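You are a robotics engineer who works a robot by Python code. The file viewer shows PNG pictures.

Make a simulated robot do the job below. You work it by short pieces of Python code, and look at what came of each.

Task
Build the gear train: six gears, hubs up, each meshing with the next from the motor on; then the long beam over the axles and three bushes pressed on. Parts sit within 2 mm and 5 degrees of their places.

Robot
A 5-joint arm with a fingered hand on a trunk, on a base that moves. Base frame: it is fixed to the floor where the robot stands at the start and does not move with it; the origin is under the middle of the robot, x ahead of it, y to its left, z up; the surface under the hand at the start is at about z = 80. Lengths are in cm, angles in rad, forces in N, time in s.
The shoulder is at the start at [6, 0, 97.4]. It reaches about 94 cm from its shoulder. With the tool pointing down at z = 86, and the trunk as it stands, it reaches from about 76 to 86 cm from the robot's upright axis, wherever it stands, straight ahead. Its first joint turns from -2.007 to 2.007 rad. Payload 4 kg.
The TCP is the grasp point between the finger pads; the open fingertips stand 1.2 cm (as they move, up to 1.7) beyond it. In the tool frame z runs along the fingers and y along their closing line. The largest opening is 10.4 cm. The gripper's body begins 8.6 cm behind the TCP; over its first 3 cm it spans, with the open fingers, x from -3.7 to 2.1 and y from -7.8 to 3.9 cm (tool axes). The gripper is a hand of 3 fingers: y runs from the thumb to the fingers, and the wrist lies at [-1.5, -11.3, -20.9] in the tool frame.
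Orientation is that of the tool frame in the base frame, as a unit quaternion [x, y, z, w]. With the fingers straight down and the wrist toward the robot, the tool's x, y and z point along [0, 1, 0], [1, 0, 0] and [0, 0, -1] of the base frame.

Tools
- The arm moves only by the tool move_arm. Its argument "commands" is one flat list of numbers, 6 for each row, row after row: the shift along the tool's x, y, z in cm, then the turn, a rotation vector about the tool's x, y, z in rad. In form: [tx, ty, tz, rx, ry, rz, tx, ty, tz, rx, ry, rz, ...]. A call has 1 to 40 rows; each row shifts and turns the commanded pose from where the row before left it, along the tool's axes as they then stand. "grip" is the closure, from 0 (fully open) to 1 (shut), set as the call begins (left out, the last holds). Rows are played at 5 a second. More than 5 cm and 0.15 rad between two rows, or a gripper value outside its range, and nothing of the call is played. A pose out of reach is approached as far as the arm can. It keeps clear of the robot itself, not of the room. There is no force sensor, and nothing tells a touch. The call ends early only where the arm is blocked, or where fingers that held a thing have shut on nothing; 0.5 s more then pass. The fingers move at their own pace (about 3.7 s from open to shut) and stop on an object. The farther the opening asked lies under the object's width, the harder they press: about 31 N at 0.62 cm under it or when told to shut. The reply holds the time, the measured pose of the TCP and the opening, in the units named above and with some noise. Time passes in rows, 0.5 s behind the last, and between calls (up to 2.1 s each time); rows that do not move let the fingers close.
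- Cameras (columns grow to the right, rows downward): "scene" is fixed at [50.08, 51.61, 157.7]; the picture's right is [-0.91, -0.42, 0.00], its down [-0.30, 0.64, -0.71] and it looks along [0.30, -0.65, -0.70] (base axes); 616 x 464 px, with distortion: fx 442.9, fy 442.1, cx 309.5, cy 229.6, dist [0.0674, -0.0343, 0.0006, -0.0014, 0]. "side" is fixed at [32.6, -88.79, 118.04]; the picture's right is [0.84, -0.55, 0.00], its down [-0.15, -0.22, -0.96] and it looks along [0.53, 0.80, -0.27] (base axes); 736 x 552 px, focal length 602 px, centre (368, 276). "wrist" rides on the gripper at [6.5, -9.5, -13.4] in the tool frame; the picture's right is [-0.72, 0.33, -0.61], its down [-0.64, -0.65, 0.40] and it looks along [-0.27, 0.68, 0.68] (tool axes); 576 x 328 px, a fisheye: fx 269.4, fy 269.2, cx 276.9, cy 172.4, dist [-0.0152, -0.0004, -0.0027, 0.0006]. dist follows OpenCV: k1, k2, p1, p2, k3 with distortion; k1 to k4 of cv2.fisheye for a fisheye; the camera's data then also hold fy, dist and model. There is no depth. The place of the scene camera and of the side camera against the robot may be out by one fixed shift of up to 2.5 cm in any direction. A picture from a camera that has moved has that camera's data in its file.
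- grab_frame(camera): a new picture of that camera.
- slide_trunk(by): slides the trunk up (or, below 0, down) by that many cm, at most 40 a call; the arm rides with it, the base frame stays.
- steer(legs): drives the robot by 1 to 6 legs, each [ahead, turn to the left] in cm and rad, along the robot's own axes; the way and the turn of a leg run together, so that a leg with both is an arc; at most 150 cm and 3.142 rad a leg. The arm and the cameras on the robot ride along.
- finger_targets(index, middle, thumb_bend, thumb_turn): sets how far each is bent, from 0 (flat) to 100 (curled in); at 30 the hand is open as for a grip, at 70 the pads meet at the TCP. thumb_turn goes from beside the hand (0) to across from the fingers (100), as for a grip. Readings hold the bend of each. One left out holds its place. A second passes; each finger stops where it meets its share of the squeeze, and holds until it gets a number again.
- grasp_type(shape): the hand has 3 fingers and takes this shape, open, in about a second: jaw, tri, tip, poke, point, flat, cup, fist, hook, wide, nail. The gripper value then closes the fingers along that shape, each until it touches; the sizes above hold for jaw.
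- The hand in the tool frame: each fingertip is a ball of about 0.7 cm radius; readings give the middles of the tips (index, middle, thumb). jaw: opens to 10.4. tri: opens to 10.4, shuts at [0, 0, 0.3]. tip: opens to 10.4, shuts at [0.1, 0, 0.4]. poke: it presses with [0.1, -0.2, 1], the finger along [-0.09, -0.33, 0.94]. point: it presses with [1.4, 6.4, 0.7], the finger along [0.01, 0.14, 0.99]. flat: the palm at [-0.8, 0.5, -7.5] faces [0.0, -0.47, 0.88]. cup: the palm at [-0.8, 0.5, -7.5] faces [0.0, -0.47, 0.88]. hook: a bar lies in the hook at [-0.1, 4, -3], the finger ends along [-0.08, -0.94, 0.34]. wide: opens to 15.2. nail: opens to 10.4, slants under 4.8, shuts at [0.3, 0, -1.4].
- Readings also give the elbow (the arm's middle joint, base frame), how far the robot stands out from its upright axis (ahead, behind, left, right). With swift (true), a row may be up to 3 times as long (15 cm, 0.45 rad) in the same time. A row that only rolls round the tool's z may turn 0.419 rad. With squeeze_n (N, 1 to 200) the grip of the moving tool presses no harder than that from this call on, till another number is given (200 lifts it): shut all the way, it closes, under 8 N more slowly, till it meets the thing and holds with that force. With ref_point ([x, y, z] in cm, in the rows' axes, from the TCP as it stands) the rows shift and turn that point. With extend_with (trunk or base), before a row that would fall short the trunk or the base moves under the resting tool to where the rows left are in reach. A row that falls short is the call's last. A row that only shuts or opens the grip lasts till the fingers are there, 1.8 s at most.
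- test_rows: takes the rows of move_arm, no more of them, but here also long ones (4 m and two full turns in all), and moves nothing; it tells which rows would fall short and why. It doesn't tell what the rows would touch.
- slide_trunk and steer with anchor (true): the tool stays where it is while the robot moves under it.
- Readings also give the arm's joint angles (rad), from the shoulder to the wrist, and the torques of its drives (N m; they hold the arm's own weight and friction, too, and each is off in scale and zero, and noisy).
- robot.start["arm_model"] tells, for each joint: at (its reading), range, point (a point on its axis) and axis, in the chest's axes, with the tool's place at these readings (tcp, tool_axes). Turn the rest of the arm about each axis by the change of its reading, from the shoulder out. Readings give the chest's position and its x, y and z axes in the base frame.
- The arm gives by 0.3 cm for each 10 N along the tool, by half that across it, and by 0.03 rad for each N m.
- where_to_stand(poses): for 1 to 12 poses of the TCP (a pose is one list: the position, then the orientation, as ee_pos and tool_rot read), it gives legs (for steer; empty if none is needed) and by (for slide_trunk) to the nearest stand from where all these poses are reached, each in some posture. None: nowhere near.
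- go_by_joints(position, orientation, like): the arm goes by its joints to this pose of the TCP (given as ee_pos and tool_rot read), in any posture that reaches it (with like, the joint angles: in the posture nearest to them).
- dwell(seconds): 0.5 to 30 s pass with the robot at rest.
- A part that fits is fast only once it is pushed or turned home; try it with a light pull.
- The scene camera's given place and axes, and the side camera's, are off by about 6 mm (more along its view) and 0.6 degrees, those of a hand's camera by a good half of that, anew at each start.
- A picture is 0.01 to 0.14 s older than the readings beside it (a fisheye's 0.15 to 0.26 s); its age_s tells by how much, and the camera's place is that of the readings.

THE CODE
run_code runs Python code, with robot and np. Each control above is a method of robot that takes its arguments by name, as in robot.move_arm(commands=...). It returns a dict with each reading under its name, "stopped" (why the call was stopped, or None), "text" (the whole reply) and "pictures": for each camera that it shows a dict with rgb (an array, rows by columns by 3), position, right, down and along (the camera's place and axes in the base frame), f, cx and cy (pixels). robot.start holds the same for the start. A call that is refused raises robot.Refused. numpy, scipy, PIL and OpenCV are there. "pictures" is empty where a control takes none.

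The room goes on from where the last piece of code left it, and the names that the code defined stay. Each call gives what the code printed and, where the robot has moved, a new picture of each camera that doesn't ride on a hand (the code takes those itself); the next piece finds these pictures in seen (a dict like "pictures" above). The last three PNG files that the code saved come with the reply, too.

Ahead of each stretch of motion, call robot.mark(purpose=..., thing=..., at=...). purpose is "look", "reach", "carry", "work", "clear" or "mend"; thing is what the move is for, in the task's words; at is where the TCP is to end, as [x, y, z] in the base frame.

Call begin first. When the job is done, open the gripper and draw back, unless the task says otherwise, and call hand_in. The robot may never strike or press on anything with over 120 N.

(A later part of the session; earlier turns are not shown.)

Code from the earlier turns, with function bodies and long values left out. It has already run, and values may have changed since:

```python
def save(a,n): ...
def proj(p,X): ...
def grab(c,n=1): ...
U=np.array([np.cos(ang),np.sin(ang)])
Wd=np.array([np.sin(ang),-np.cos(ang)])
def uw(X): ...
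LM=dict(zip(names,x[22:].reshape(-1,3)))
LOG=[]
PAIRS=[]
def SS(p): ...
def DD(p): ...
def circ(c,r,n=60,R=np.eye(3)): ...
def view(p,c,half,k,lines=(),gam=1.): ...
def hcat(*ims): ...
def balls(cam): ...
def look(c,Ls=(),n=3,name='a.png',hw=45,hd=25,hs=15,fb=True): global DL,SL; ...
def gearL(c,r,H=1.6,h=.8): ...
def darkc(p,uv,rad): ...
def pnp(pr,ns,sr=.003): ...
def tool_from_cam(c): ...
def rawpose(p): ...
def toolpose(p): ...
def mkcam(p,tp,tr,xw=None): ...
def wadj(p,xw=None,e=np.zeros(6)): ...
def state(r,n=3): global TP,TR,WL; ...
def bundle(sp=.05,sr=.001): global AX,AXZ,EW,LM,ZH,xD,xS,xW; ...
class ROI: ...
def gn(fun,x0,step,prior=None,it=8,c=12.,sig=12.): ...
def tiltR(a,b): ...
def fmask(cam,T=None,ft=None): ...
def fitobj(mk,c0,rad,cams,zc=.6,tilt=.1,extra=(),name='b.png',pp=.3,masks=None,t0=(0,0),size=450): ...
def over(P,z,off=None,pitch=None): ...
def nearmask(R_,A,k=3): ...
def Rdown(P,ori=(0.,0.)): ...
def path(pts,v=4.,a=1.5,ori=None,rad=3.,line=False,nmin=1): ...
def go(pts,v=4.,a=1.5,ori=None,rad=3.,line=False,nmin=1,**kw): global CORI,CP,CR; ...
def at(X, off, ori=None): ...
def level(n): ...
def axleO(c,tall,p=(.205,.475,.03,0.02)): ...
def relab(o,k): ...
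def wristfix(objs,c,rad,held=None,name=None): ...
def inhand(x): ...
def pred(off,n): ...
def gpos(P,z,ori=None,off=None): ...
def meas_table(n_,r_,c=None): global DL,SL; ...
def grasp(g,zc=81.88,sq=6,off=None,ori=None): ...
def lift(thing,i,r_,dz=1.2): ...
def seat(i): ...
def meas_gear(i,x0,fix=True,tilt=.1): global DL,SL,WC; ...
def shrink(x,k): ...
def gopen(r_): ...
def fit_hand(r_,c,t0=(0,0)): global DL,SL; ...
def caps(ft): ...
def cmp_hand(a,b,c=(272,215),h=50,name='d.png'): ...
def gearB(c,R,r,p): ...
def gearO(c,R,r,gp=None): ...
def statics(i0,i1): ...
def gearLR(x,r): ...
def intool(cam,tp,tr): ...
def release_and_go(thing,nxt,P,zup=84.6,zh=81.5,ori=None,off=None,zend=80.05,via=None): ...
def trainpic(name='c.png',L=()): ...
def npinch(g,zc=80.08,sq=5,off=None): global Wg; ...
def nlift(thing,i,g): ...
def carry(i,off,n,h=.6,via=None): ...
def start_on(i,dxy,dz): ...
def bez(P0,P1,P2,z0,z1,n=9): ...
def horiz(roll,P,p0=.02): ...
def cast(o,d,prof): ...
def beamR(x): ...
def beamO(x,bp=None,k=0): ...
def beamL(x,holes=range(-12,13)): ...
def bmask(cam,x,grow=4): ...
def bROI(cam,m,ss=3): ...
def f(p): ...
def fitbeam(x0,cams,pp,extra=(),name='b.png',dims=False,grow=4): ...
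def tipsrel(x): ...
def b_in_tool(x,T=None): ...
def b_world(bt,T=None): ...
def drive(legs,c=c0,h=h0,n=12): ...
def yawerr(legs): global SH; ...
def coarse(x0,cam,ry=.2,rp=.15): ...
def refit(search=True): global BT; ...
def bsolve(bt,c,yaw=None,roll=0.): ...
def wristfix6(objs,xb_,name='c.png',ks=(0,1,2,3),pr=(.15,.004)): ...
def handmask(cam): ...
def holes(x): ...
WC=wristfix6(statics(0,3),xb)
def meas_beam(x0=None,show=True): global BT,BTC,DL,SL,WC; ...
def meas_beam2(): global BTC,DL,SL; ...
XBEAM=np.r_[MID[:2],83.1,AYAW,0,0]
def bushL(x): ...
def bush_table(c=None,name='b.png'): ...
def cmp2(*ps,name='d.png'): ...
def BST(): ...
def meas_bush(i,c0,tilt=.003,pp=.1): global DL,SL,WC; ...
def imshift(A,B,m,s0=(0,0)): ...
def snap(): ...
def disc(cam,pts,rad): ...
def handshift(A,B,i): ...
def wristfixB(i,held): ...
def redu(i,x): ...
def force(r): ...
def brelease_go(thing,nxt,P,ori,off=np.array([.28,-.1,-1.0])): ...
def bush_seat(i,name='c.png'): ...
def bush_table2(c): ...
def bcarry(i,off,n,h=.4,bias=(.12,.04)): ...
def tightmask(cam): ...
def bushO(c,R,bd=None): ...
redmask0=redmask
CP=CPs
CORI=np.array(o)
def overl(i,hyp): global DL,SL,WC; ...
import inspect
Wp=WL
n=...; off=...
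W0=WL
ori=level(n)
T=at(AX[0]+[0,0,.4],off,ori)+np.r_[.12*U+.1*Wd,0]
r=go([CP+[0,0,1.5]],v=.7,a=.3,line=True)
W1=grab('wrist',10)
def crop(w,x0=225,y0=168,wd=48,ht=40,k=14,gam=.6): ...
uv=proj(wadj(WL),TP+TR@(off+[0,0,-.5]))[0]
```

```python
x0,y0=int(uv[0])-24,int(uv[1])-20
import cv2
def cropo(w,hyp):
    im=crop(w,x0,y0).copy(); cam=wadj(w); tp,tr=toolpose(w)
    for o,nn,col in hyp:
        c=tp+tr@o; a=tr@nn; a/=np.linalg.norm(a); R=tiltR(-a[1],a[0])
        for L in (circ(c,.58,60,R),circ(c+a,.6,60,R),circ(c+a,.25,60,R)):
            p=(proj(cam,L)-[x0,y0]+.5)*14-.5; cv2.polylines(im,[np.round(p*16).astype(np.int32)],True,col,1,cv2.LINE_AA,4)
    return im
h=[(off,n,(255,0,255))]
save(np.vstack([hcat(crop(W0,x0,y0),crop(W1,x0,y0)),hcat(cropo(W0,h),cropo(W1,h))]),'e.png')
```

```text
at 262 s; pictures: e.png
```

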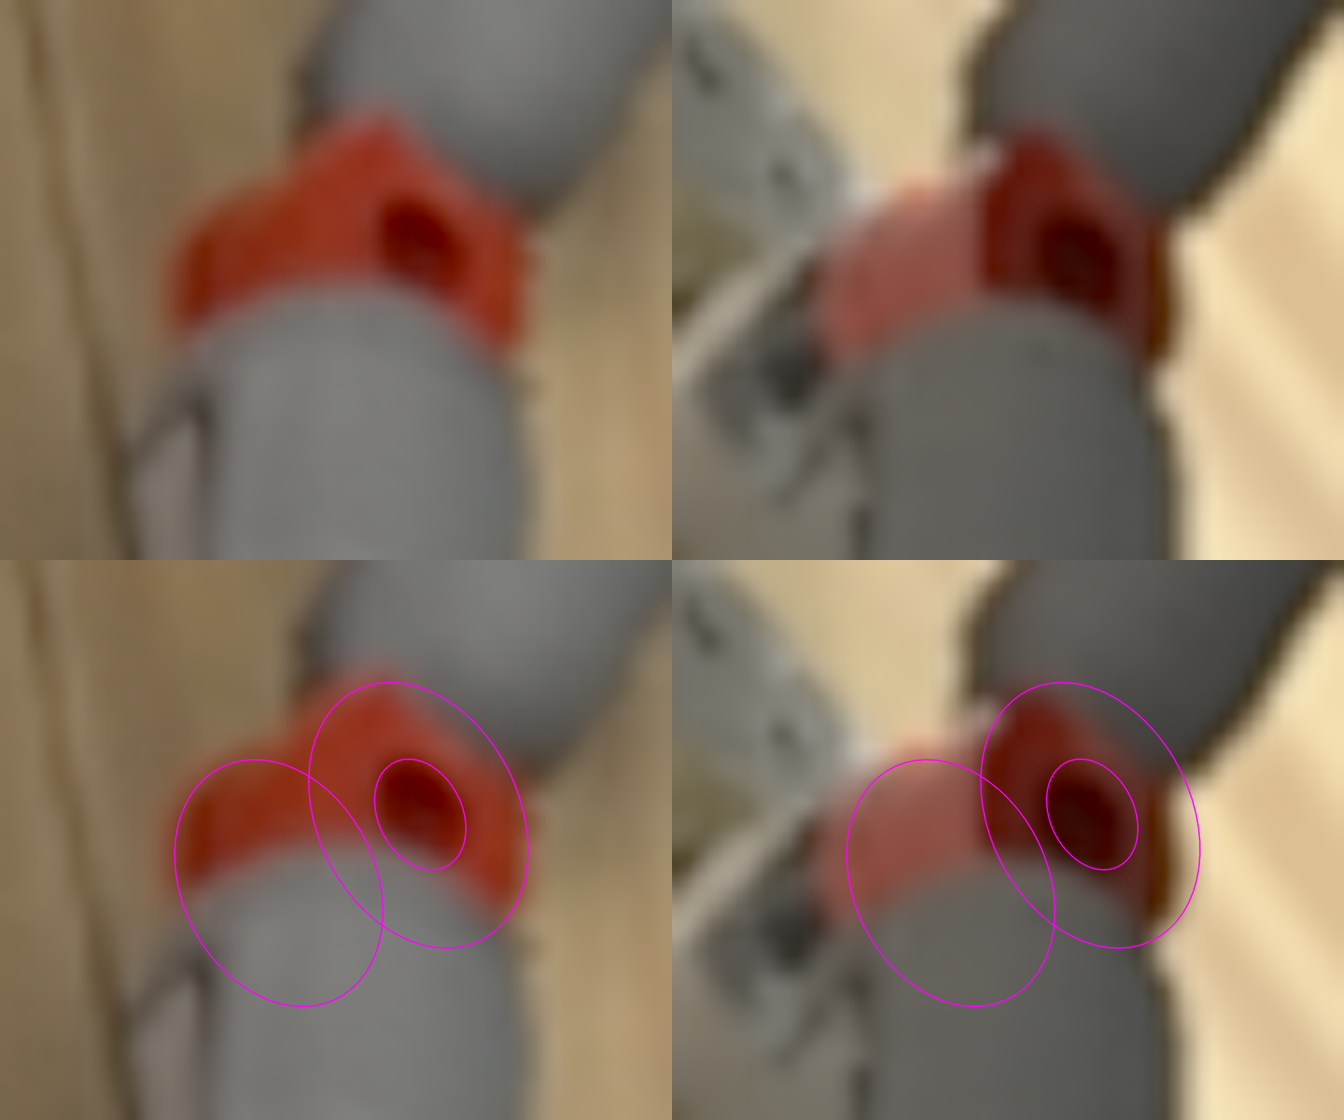

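```python
for w,cp,cr in PAIRS[-34:]:
    tp,tr=toolpose(w); print(w['r']['t'],'cmd uw',uw(cp)[0].round(3),round(cp[2],2),'tp uw',uw(tp)[0].round(3),round(tp[2],2),'err',(cr.T@(tp-cp)).round(2))
for o in ([.29,-.14,-.49],[.23,-.1,-.47]):
    d=WC['T'][0]+TR@np.array(o)-AX[0]; print(d[:2]@U,d[:2]@Wd,d[2])
print(TR[:2,0]@U,TR[:2,0]@Wd,TR[:2,1]@U,TR[:2,1]@Wd,CORI)
```

```text
200.5 cmd uw [ 8.5  71.47] 84.95 tp uw [ 8.457 71.531] 85.02 err [-0.06 -0.04 -0.07]
201.6 cmd uw [ 8.54 71.51] 84.75 tp uw [ 8.477 71.618] 84.75 err [-0.11 -0.06 -0.01]
202.5 cmd uw [ 8.67 71.46] 84.7 tp uw [ 8.632 71.539] 84.75 err [-0.08 -0.04 -0.05]
203.8 cmd uw [ 8.68 71.49] 84.25 tp uw [ 8.662 71.484] 84.21 err [ 0.01 -0.02  0.03]
205.5 cmd uw [ 8.66 71.53] 83.5 tp uw [ 8.626 71.562] 83.62 err [-0.03 -0.03 -0.12]
206.7 cmd uw [ 8.66 71.53] 83.18 tp uw [ 8.713 71.542] 83.54 err [-0.01  0.06 -0.37]
208.2 cmd uw [ 8.66 71.53] 83.82 tp uw [ 8.696 71.666] 83.75 err [-0.14  0.04  0.07]
209.1 cmd uw [ 8.66 71.53] 84.04 tp uw [ 8.644 71.655] 84.08 err [-0.13 -0.01 -0.04]
211.1 cmd uw [ 8.66 71.48] 83.3 tp uw [ 8.615 71.548] 83.38 err [-0.07 -0.04 -0.09]
212.8 cmd uw [ 8.66 71.48] 83.3 tp uw [ 8.665 71.562] 83.35 err [-0.08  0.01 -0.05]
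213.9 cmd uw [ 8.66 71.48] 83.55 tp uw [ 8.613 71.61 ] 83.42 err [-0.13 -0.05  0.13]
216.0 cmd uw [ 8.66 71.48] 85.2 tp uw [ 8.592 71.529] 85.29 err [-0.05 -0.07 -0.09]
220.7 cmd uw [ 9.549 18.314] 80.98 tp uw [ 9.501 18.333] 81.07 err [ 0.03 -0.05 -0.09]
222.2 cmd uw [ 9.642 18.266] 79.58 tp uw [ 9.495 18.374] 79.49 err [ 0.02 -0.18  0.08]
224.2 cmd uw [ 9.686 18.196] 79.58 tp uw [ 9.512 18.339] 79.51 err [ 0.01 -0.23  0.07]
225.3 cmd uw [ 9.686 18.196] 81.08 tp uw [ 9.642 18.253] 80.91 err [-0.02 -0.08  0.17]
231.0 cmd uw [ 8.497 78.681] 84.7 tp uw [ 8.396 78.758] 84.76 err [-0.1  -0.07 -0.07]
232.9 cmd uw [ 8.497 78.766] 84.12 tp uw [ 8.432 78.766] 84.23 err [-0.01 -0.06 -0.12]
234.3 cmd uw [ 8.512 78.861] 84.12 tp uw [ 8.572 78.941] 84.14 err [-0.06  0.08 -0.02]
236.0 cmd uw [ 8.539 78.95 ] 84.6 tp uw [ 8.339 79.017] 84.6 err [-0.1  -0.18 -0.  ]
237.7 cmd uw [ 8.559 78.9  ] 84.1 tp uw [ 8.581 78.998] 84.23 err [-0.09  0.04 -0.14]
238.6 cmd uw [ 8.559 78.9  ] 83.8 tp uw [ 8.516 79.008] 83.81 err [-0.11 -0.02 -0.01]
239.9 cmd uw [ 8.559 78.9  ] 83.03 tp uw [ 8.565 78.915] 83.37 err [-0.01  0.01 -0.34]
240.6 cmd uw [ 8.559 78.9  ] 82.83 tp uw [ 8.556 78.899] 83.34 err [ 0.   -0.   -0.51]
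241.9 cmd uw [ 8.559 78.9  ] 83.62 tp uw [ 8.47 79.07] 83.57 err [-0.18 -0.06  0.05]
243.0 cmd uw [ 8.532 78.888] 83.28 tp uw [ 8.396 79.   ] 83.25 err [-0.14 -0.11  0.03]
244.5 cmd uw [ 8.532 78.888] 83.28 tp uw [ 8.441 79.021] 83.2 err [-0.15 -0.06  0.08]
245.7 cmd uw [ 8.532 78.888] 83.56 tp uw [ 8.53  79.047] 83.5 err [-0.16  0.03  0.06]
247.6 cmd uw [ 8.532 78.888] 85.2 tp uw [ 8.48  78.858] 85.19 err [ 0.02 -0.06  0.01]
252.9 cmd uw [10.677 14.161] 81.0 tp uw [10.455 14.287] 80.91 err [ 0.1  -0.24  0.08]
254.1 cmd uw [10.767 14.08 ] 79.58 tp uw [10.492 14.207] 79.48 err [ 0.14 -0.27  0.1 ]
255.9 cmd uw [10.767 14.08 ] 79.58 tp uw [10.496 14.199] 79.5 err [ 0.14 -0.26  0.07]
257.2 cmd uw [10.767 14.08 ] 81.08 tp uw [10.62  14.146] 80.95 err [ 0.07 -0.15  0.13]
261.9 cmd uw [ 8.808 59.409] 84.69 tp uw [ 8.624 59.497] 84.65 err [-0.04 -0.2   0.03]
-0.22203028793947704 -0.021913638135713176 0.2630626763508985
-0.16763660858885251 0.02554402011348844 0.24333710106894557
-0.2589965288271289 -0.9658709166965619 0.9658148745888284 -0.25893292154269903 [0.014 0.006]
at 262 s; pictures: none, as the robot has not moved
```

```python
tg=np.array([8.834,59.507])
r=go([CP+np.r_[.07*U+.05*Wd,-.15]],v=.1,a=.1,hold=1,line=True); force(r)
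e=tg-uw(TP)[0]; print('left',e)
overl(0,[(-e[0],-e[1],.27+TP[2]-84.654,0,0),(0,0,.27+TP[2]-84.654,0,0)])
```

```text
t 262.8 stop None cmd [ 81.068 -33.837  84.535] tcp [ 81.    -33.97   84.704] ee [80.99, -34.03, 84.71] err(tool) [-0.058 -0.135 -0.171] rot [0.0008, 0.0002, -0.0033]
  gap 0.63 bend [75.0, 100.0, 50.0, 100.0] tips [[0.42, 0.88, -1.35], [-0.88, -0.26, -5.67], [0.21, -1.45, -1.57]] q [-1.199, 0.103, 0.0, 2.361, 0.0, 0.017, 0.005] tq [-0.23, -9.56, -0.13, -5.68, 0.07, -0.73, -0.01] chest [42.99, -60.34, 97.35]
dtq [-0.04 -0.33 -0.04 -0.01  0.05 -0.04  0.01] ~N -0.4 lag z 0.169
left [ 0.073 -0.044]
wrist shift [-0.099  0.022 -0.076]
at 263 s; pictures: scene, side, a.png
```

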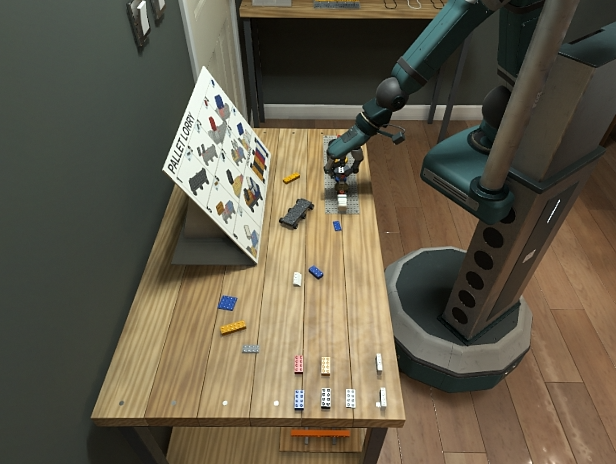

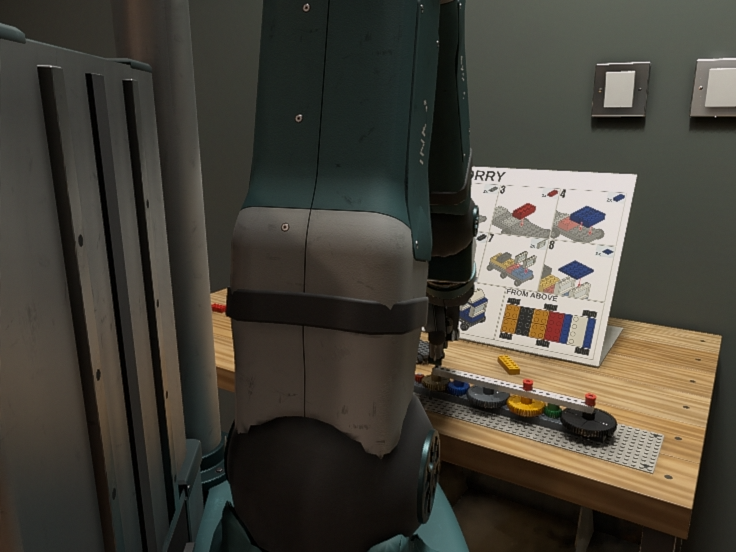

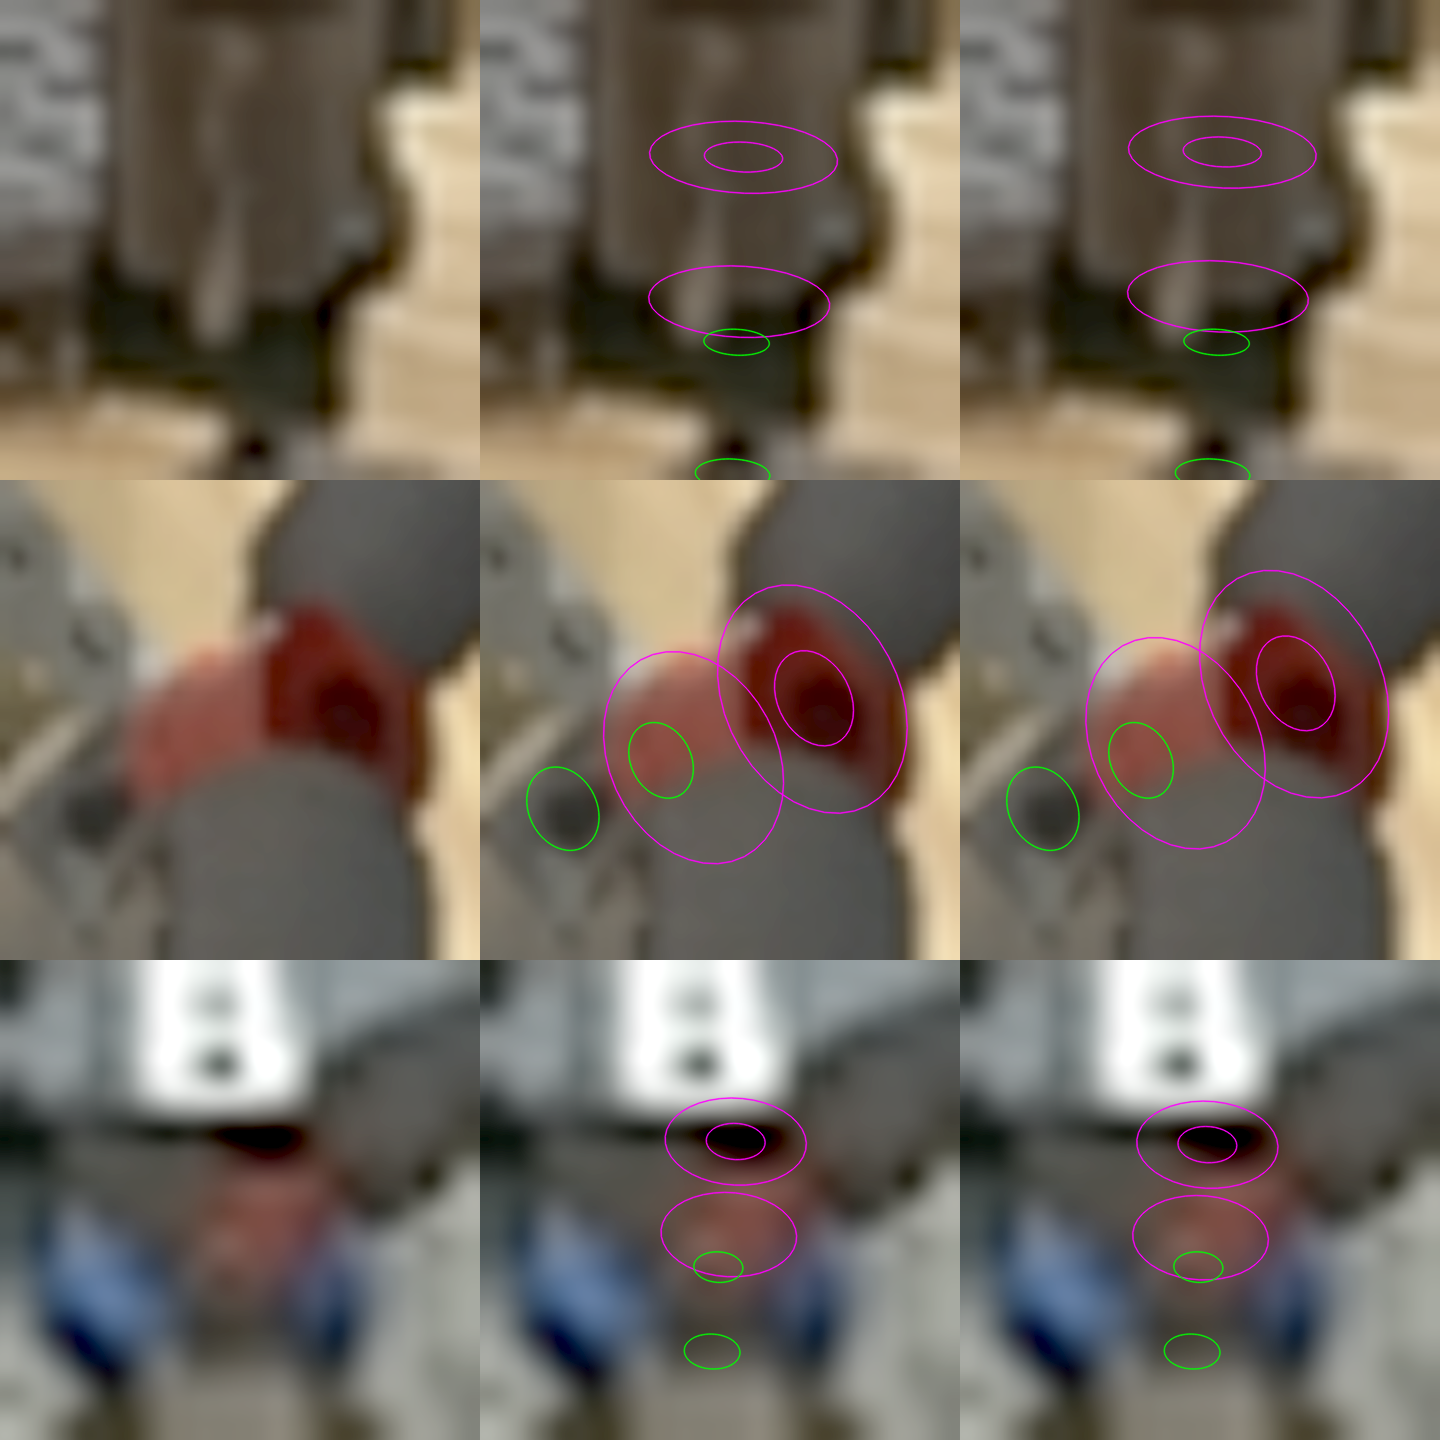

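```python
W2=grab('wrist',12); W2['r']=WL['r']
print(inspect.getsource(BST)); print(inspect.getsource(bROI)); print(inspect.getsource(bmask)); print(XBEAM)
cam=wadj(W2,None,np.r_[-.105,.105,-.075,0,0,0])
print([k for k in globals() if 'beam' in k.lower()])
save(hcat(crop(W1,215,175,80,80,10,.5),crop(W2,215,175,80,80,10,.5)),'f.png')
```

```text
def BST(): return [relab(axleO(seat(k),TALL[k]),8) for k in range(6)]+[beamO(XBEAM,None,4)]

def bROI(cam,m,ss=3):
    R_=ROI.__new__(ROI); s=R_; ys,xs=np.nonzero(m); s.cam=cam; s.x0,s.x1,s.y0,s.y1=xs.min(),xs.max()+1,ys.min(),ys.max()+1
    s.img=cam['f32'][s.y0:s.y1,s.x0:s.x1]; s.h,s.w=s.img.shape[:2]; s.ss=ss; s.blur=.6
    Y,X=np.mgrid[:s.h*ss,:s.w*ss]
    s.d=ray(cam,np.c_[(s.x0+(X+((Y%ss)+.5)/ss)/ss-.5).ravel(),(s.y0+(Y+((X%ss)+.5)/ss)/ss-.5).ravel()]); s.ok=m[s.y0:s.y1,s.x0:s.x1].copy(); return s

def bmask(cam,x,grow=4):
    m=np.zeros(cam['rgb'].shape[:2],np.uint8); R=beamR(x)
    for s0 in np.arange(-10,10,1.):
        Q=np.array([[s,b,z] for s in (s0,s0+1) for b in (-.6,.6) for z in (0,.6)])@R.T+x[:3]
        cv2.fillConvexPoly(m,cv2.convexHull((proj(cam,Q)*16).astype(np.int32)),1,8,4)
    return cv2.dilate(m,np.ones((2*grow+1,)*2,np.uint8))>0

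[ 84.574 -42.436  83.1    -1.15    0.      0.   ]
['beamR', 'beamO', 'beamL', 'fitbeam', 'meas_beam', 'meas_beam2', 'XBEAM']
at 263 s; pictures: f.png
```

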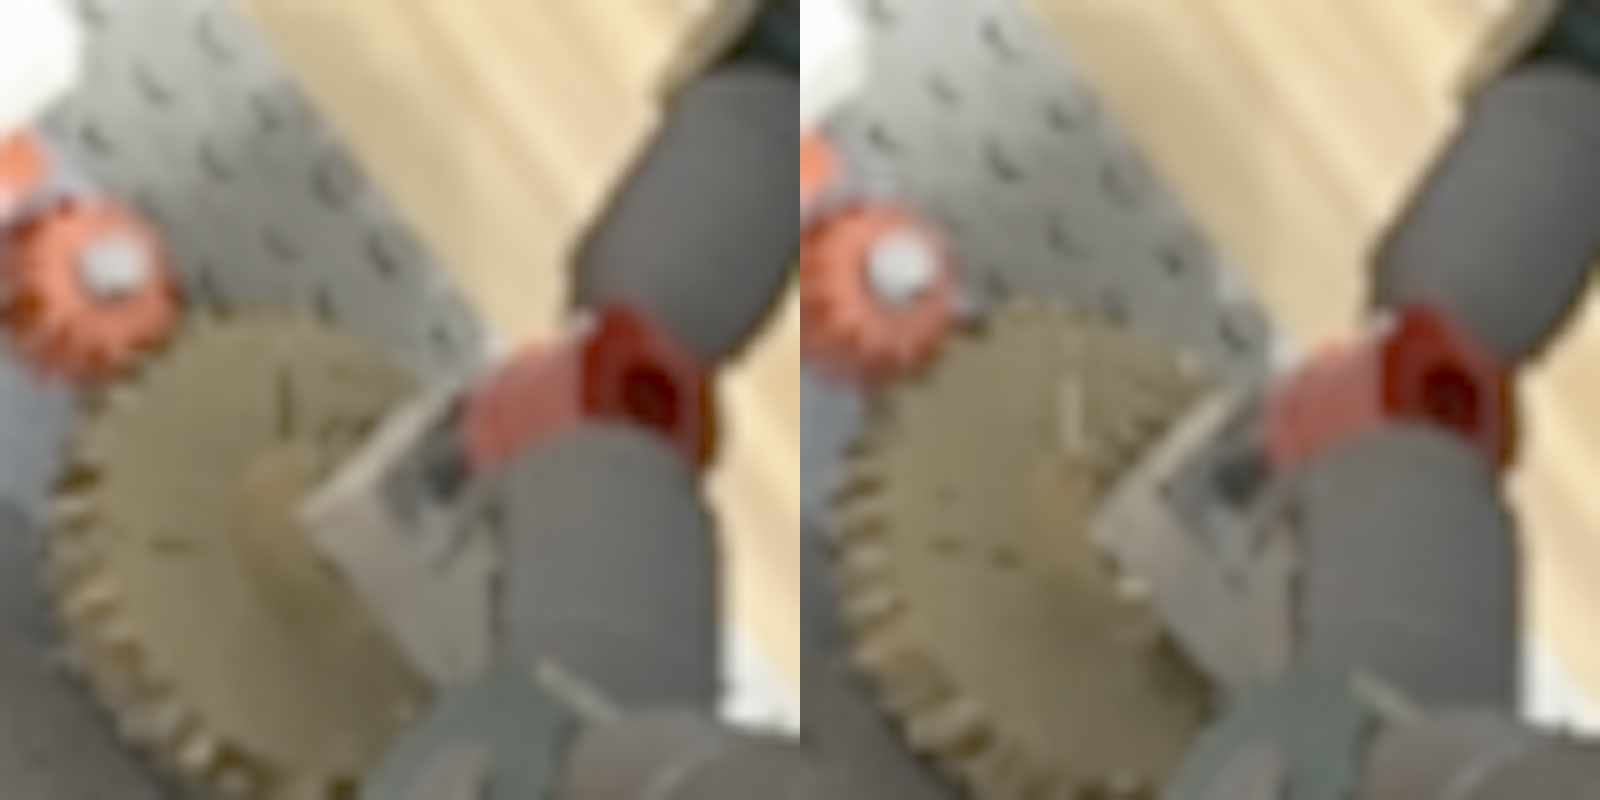

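```python
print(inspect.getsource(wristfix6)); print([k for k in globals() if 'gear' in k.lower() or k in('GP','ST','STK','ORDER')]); print(LM['m1'],LM['m2'])
def ov(w,sh,x0=215,y0=195,k=14):
    im=crop(w,x0,y0,80,62,k,.5).copy(); cam=wadj(w,None,np.r_[sh,0,0,0])
    Ls=[(L,(255,255,0)) for L in beamL(XBEAM,[-12,12])]+[(circ(AX[0],.21),(0,255,0)),(circ(np.r_[AX[0][:2],83.88],.22),(0,255,0))]
    tp,tr=cam['T']; c=tp+tr@np.array([.28,-.13,-.49]); d=c-AX[0]; print('foot',round(d[:2]@U,3),round(d[:2]@Wd,3),round(d[2],3))
    Ls+=[(circ(c,.58),(255,0,255))]
    for L,col in Ls:
        p=(proj(cam,L)-[x0,y0]+.5)*k-.5; cv2.polylines(im,[np.round(p*16).astype(np.int32)],False,col,1,cv2.LINE_AA,4)
    return im
save(np.vstack([ov(W1,[-.105,.105,-.075]),ov(W2,[-.105,.105,-.075])]),'g.png')
```

```text
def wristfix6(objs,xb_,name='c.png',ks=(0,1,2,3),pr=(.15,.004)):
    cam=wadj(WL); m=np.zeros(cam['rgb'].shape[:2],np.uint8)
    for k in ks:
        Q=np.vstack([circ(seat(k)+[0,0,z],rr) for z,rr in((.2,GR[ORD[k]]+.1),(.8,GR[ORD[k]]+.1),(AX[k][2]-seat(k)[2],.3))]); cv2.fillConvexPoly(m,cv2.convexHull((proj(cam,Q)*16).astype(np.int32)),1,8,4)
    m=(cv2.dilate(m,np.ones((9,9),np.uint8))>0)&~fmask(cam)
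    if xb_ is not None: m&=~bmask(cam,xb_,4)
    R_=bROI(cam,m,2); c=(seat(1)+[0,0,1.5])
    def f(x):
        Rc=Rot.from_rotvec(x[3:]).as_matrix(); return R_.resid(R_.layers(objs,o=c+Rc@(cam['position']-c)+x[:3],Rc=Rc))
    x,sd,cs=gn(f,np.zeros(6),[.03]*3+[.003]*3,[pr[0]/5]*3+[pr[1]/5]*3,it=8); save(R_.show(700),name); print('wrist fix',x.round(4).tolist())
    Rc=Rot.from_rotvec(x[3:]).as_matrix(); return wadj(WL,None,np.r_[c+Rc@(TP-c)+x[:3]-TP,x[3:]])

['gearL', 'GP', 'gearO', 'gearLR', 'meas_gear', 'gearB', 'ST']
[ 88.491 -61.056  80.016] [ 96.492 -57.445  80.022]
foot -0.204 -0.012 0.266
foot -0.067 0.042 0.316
at 263 s; pictures: g.png
```

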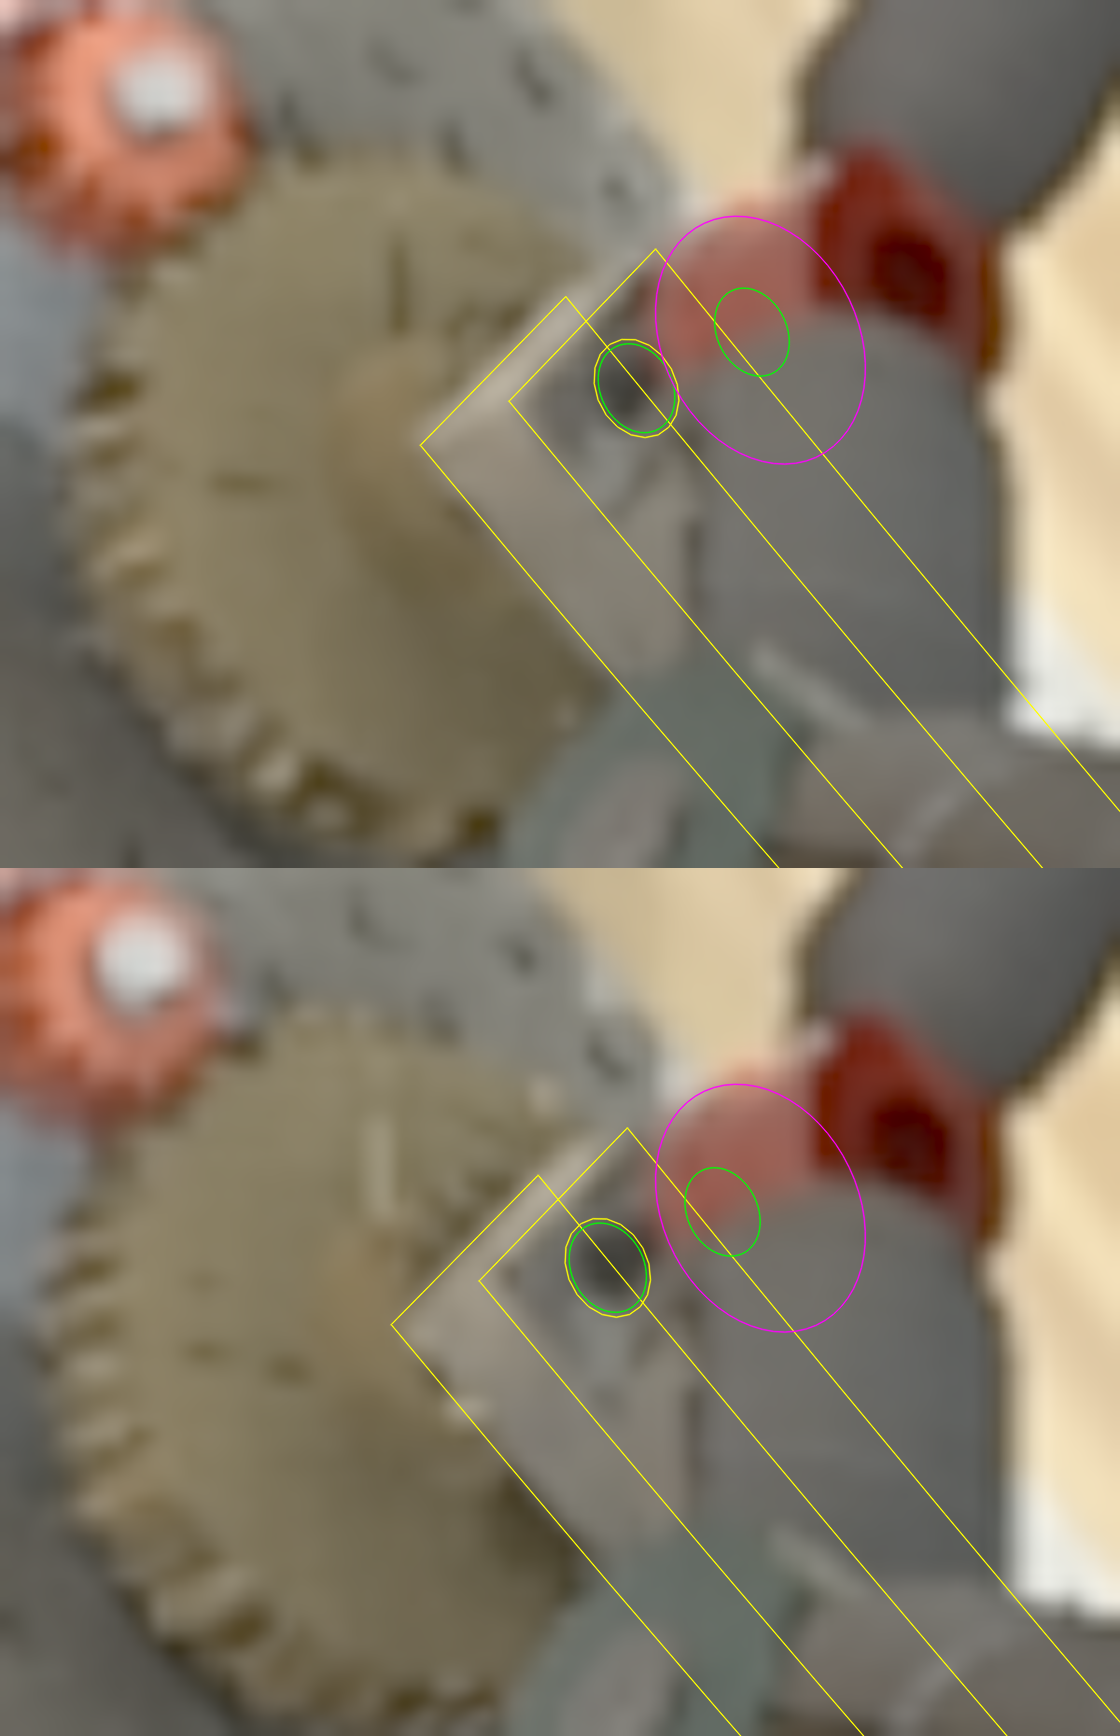

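```python
T=CP+np.r_[.015*Wd,0]; T[2]=84.08
r=go([T],v=.12,a=.1,hold=2,line=True); f=force(r)
print('left',tg-uw(TP)[0])
save(ov(WL,[-.105,.105,-.075]),'h.png')
```

```text
t 264.3 stop None cmd [ 81.074 -33.851  84.08 ] tcp [ 80.964 -33.867  84.149] ee [80.94, -33.9, 84.12] err(tool) [ 0.058 -0.094 -0.071] rot [-0.0, 0.0003, -0.0039]
  gap 0.66 bend [75.0, 100.0, 50.0, 100.0] tips [[0.29, 0.86, -1.32], [-0.88, -0.26, -5.67], [0.26, -1.3, -1.56]] q [-1.201, 0.117, 0.0, 2.363, 0.0, 0.002, 0.005] tq [-0.35, -8.81, -0.28, -4.66, 0.06, -0.3, 0.01] chest [42.99, -60.34, 97.35]
dtq [-0.16  0.42 -0.19  1.01  0.04  0.39  0.03] ~N 1.7 lag z 0.069
left [0.062 0.065]
foot -0.056 -0.067 -0.239
at 264 s; pictures: scene, side, h.png
```

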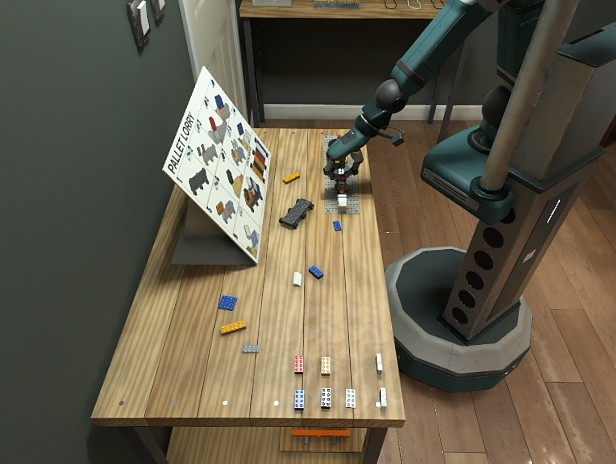

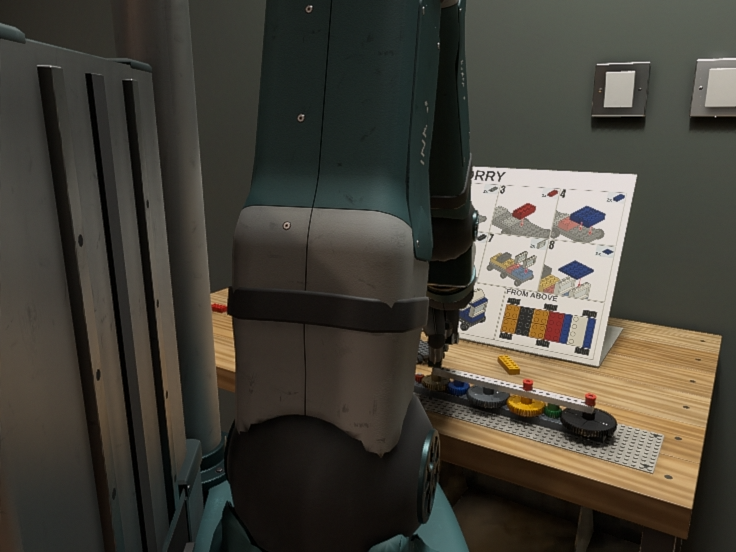

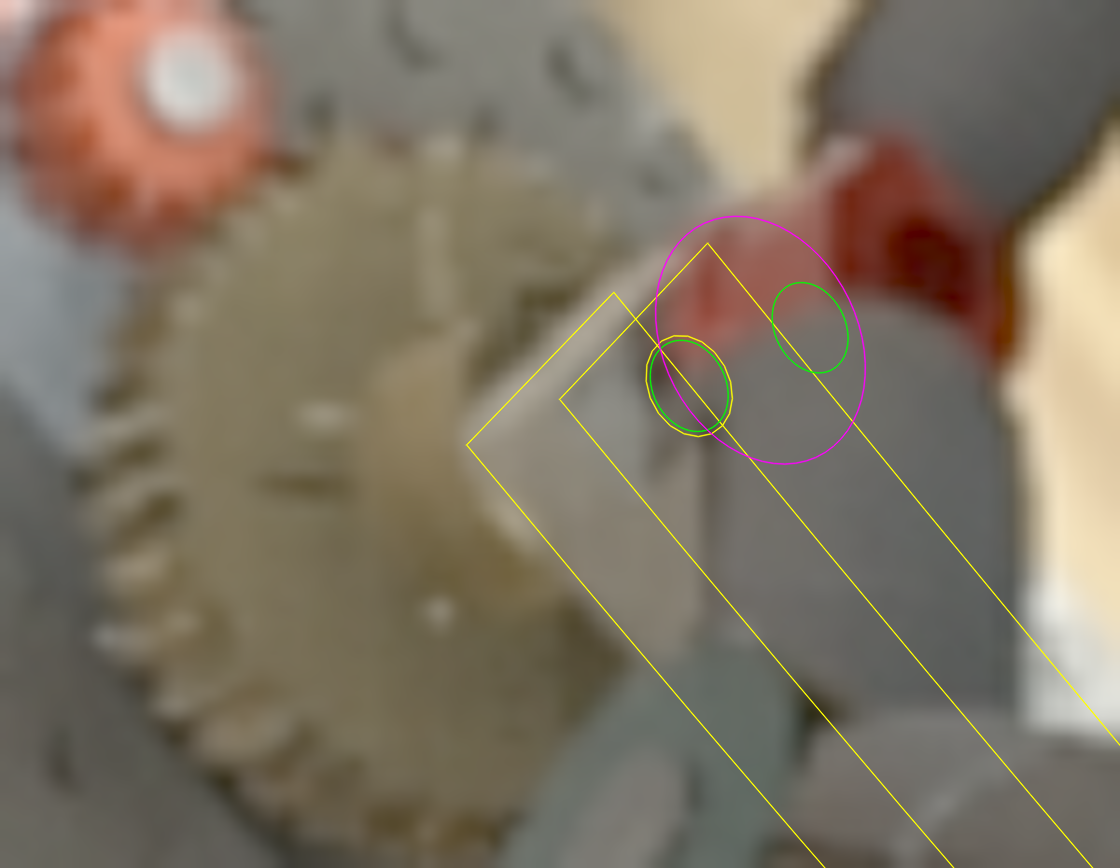

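```python
T=CP+np.r_[.03*U+.03*Wd,-.3]
robot.mark(purpose='work',thing='third bush',at=[T[0],T[1],82.9])
r=go([T],v=.15,a=.15,hold=1,line=True); f=force(r)
print('left',tg-uw(TP)[0])
save(ov(WL,[-.105,.105,-.075]),'i.png')
```

```text
t 265.4 stop None cmd [ 81.114 -33.866  83.78 ] tcp [ 81.047 -33.979  83.868] ee [81.05, -34.03, 83.84] err(tool) [-0.045 -0.122 -0.09 ] rot [0.0007, -0.0019, -0.004]
  gap 0.66 bend [75.0, 100.0, 50.0, 100.0] tips [[0.25, 1.03, -1.37], [-0.88, -0.26, -5.67], [0.15, -1.34, -1.63]] q [-1.199, 0.122, 0.0, 2.367, 0.0, -0.007, 0.003] tq [0.17, -8.05, -0.13, -3.24, 0.04, 0.06, -0.09] chest [43.0, -60.31, 97.34]
dtq [ 0.36  1.18 -0.04  2.43  0.02  0.75 -0.07] ~N 4.4 lag z 0.088
left [ 0.033 -0.072]
foot -0.027 0.069 -0.52
at 265 s; pictures: scene, side, i.png
```

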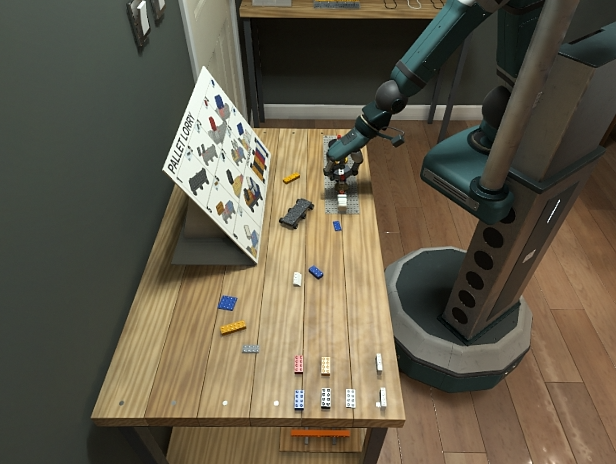

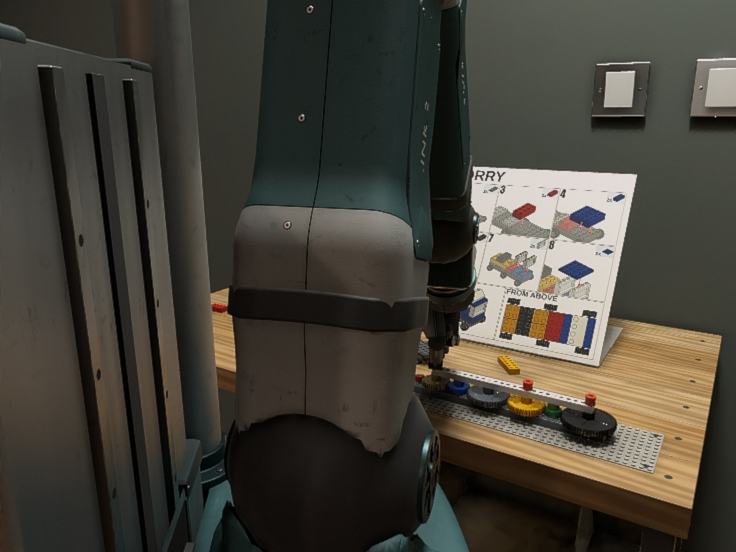

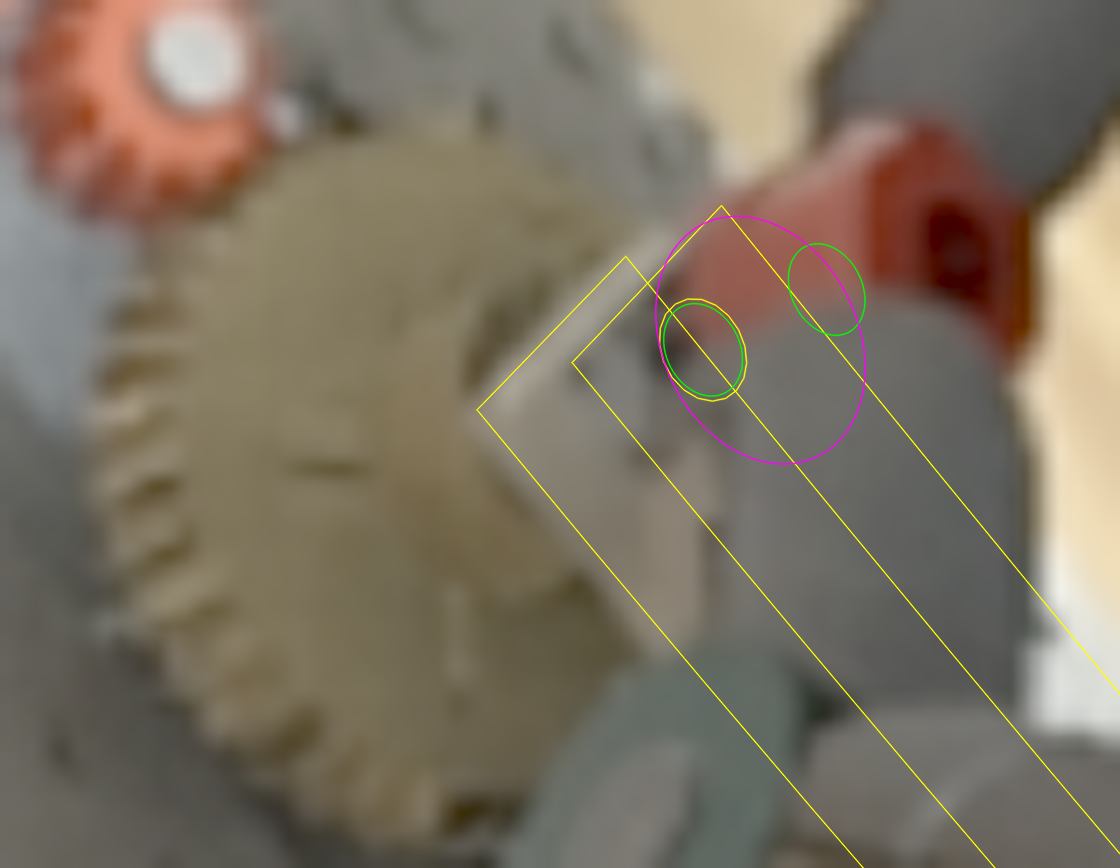

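```python
W3=grab('wrist',12); W3['r']=WL['r']; DL=grab('side',12);SL=grab('scene',12)
import io,contextlib
def overl2(w,hyp,sh=[-.105,.105,-.075],name='j.png',i=0):
    D=DD(DL); S=SS(SL); Wc=wadj(w,None,np.r_[sh,0,0,0]); rowsI=[]
    with contextlib.redirect_stdout(io.StringIO()):
        for cm,h in ((D,12),(Wc,20),(S,8)):
            ims=[view(cm,AX[i]+[0,0,.1],h,240//h,(),.5)]
            for (u,w_,z,lu,lw) in hyp:
                c=AX[i]+np.r_[u*U+w_*Wd,z]; l=lu*U+lw*Wd; R=tiltR(-l[1],l[0])
                ims.append(view(cm,AX[i]+[0,0,.1],h,240//h,[circ(c,.6,40,R),circ(c+R[:,2],.6,40,R),circ(c+R[:,2],.25,40,R),(circ(AX[i],.21),(0,255,0)),(circ(np.r_[AX[i][:2],83.88],.24),(0,255,0))],.5))
            rowsI.append(hcat(*ims))
    save(np.vstack(rowsI),name)
overl2(W3,[(0,0,-.25,0,.15),(0,-.05,-.05,0,.1)])
```

```text
at 265 s; pictures: j.png
```

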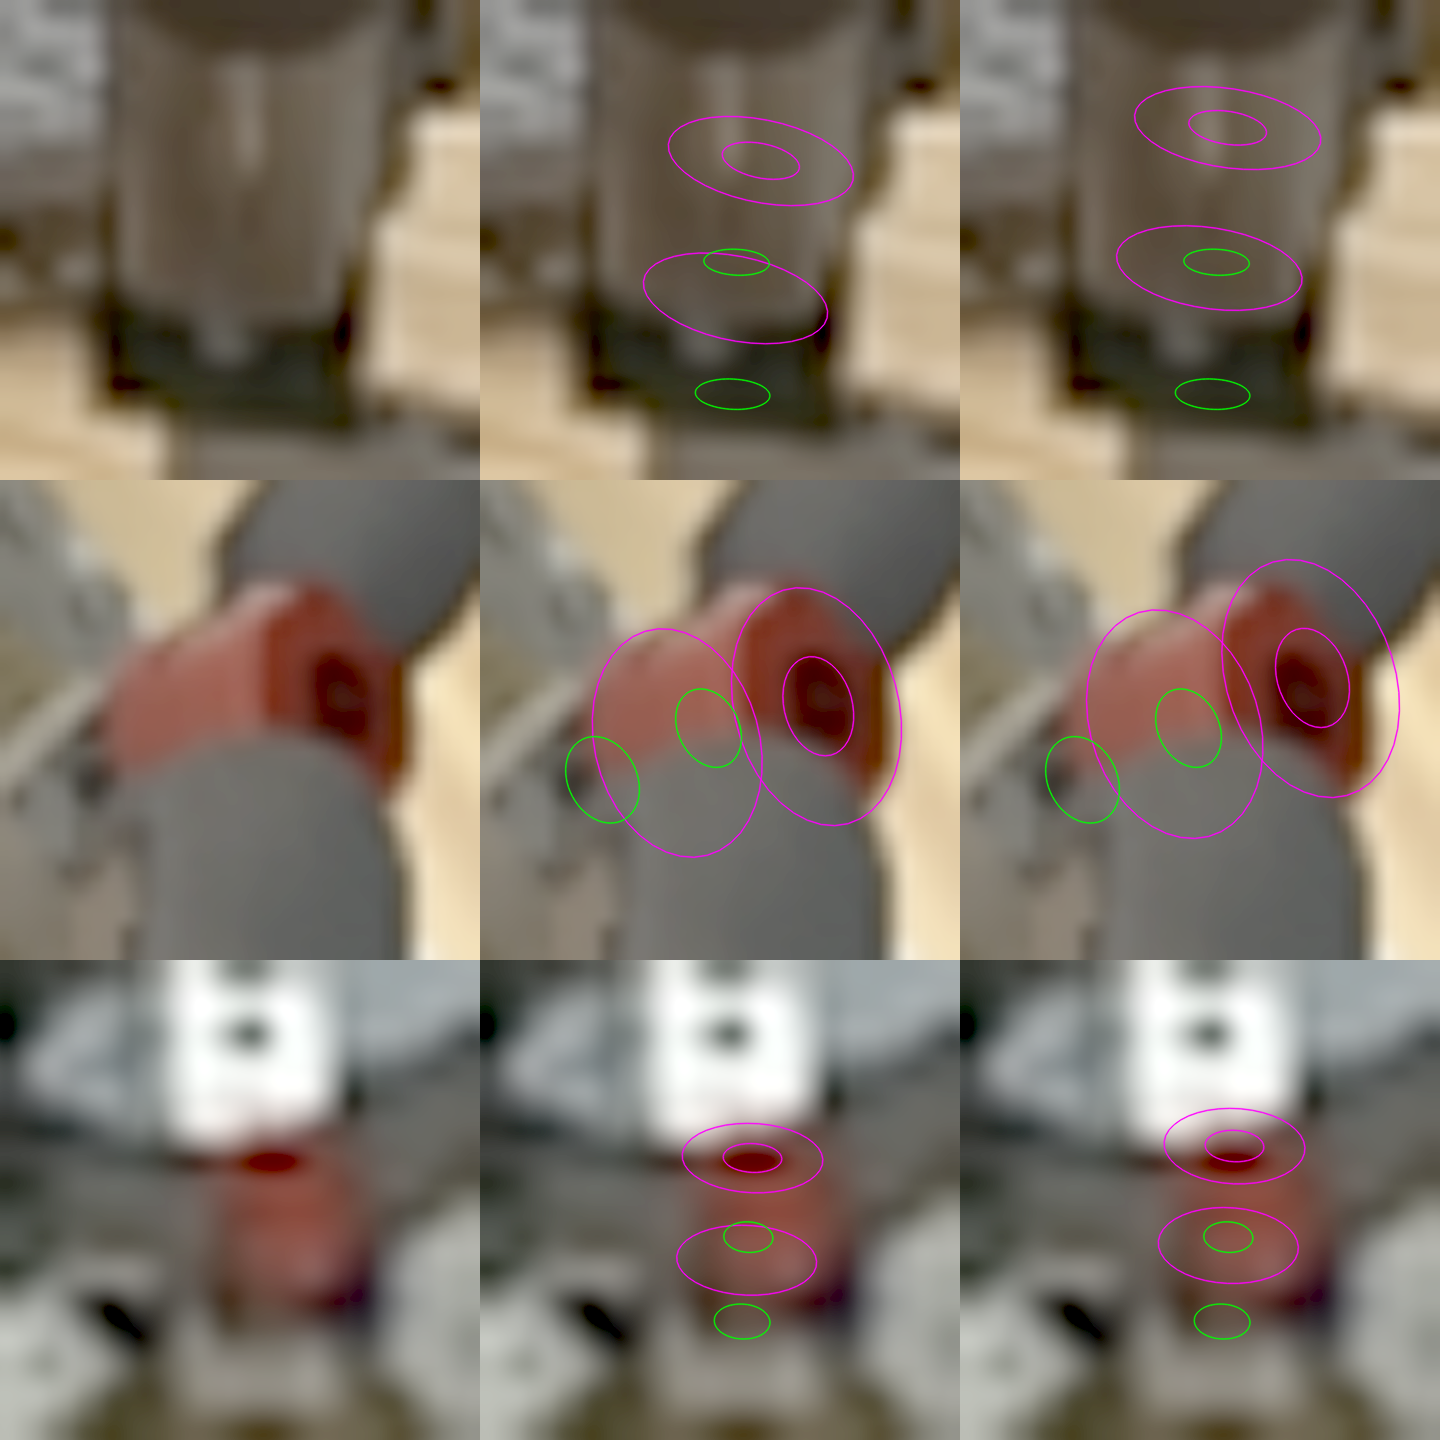

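```python
Wc=wadj(W3,None,np.r_[-.105,.105,-.075,0,0,0]); cams=[Wc,SS(SL)]
for c0,l in (((0,0,-.25),(0,.15)),((-.1,-.15,-.05),(.1,.3))):
    lv=l[0]*U+l[1]*Wd
    x=fitobj(lambda c,R:bushO(c,R),AX[0]+np.r_[c0[0]*U+c0[1]*Wd,c0[2]],1.,cams,zc=.5,extra=BST(),tilt=.3,pp=.2,size=400,masks=[tightmask(c) for c in cams],t0=(-lv[1],lv[0]),name='k.png')
    d=x[:3]-AX[0]; a=tiltR(*x[3:5])[:,2]; print('foot',d[:2]@U,d[:2]@Wd,d[2],'lean',a[:2]@U,a[:2]@Wd,'in tool',TR.T@(x[:3]-Wc['T'][0]),TR.T@(x[:3]+a-Wc['T'][0]))
overl2(W3,[(d[:2]@U,d[:2]@Wd,d[2],a[:2]@U,a[:2]@Wd),(-.12,-.15,-.08,.08,.32)],name='l.png')
```

```text
fit [ 80.641 -33.639  84.565   0.155   0.094] sd [0.014 0.008 0.013 0.013 0.011] cost 2754.7
foot 0.0004688869268079726 -0.03579626058132596 -0.23732770187876895 lean 0.020639756222968163 0.17939517501508395 in tool [ 0.374 -0.072 -0.772] [ 0.197 -0.086 -1.756]
fit [ 80.565 -33.619  84.619   0.211   0.22 ] sd [0.016 0.008 0.015 0.014 0.013] cost 2800.9
foot -0.06022775846104022 -0.0856560182422096 -0.18371203265851932 lean 0.10995385403179803 0.2787202294471074 in tool [ 0.438 -0.117 -0.826] [ 0.142 -0.071 -1.78 ]
at 265 s; pictures: k.png, l.png
```

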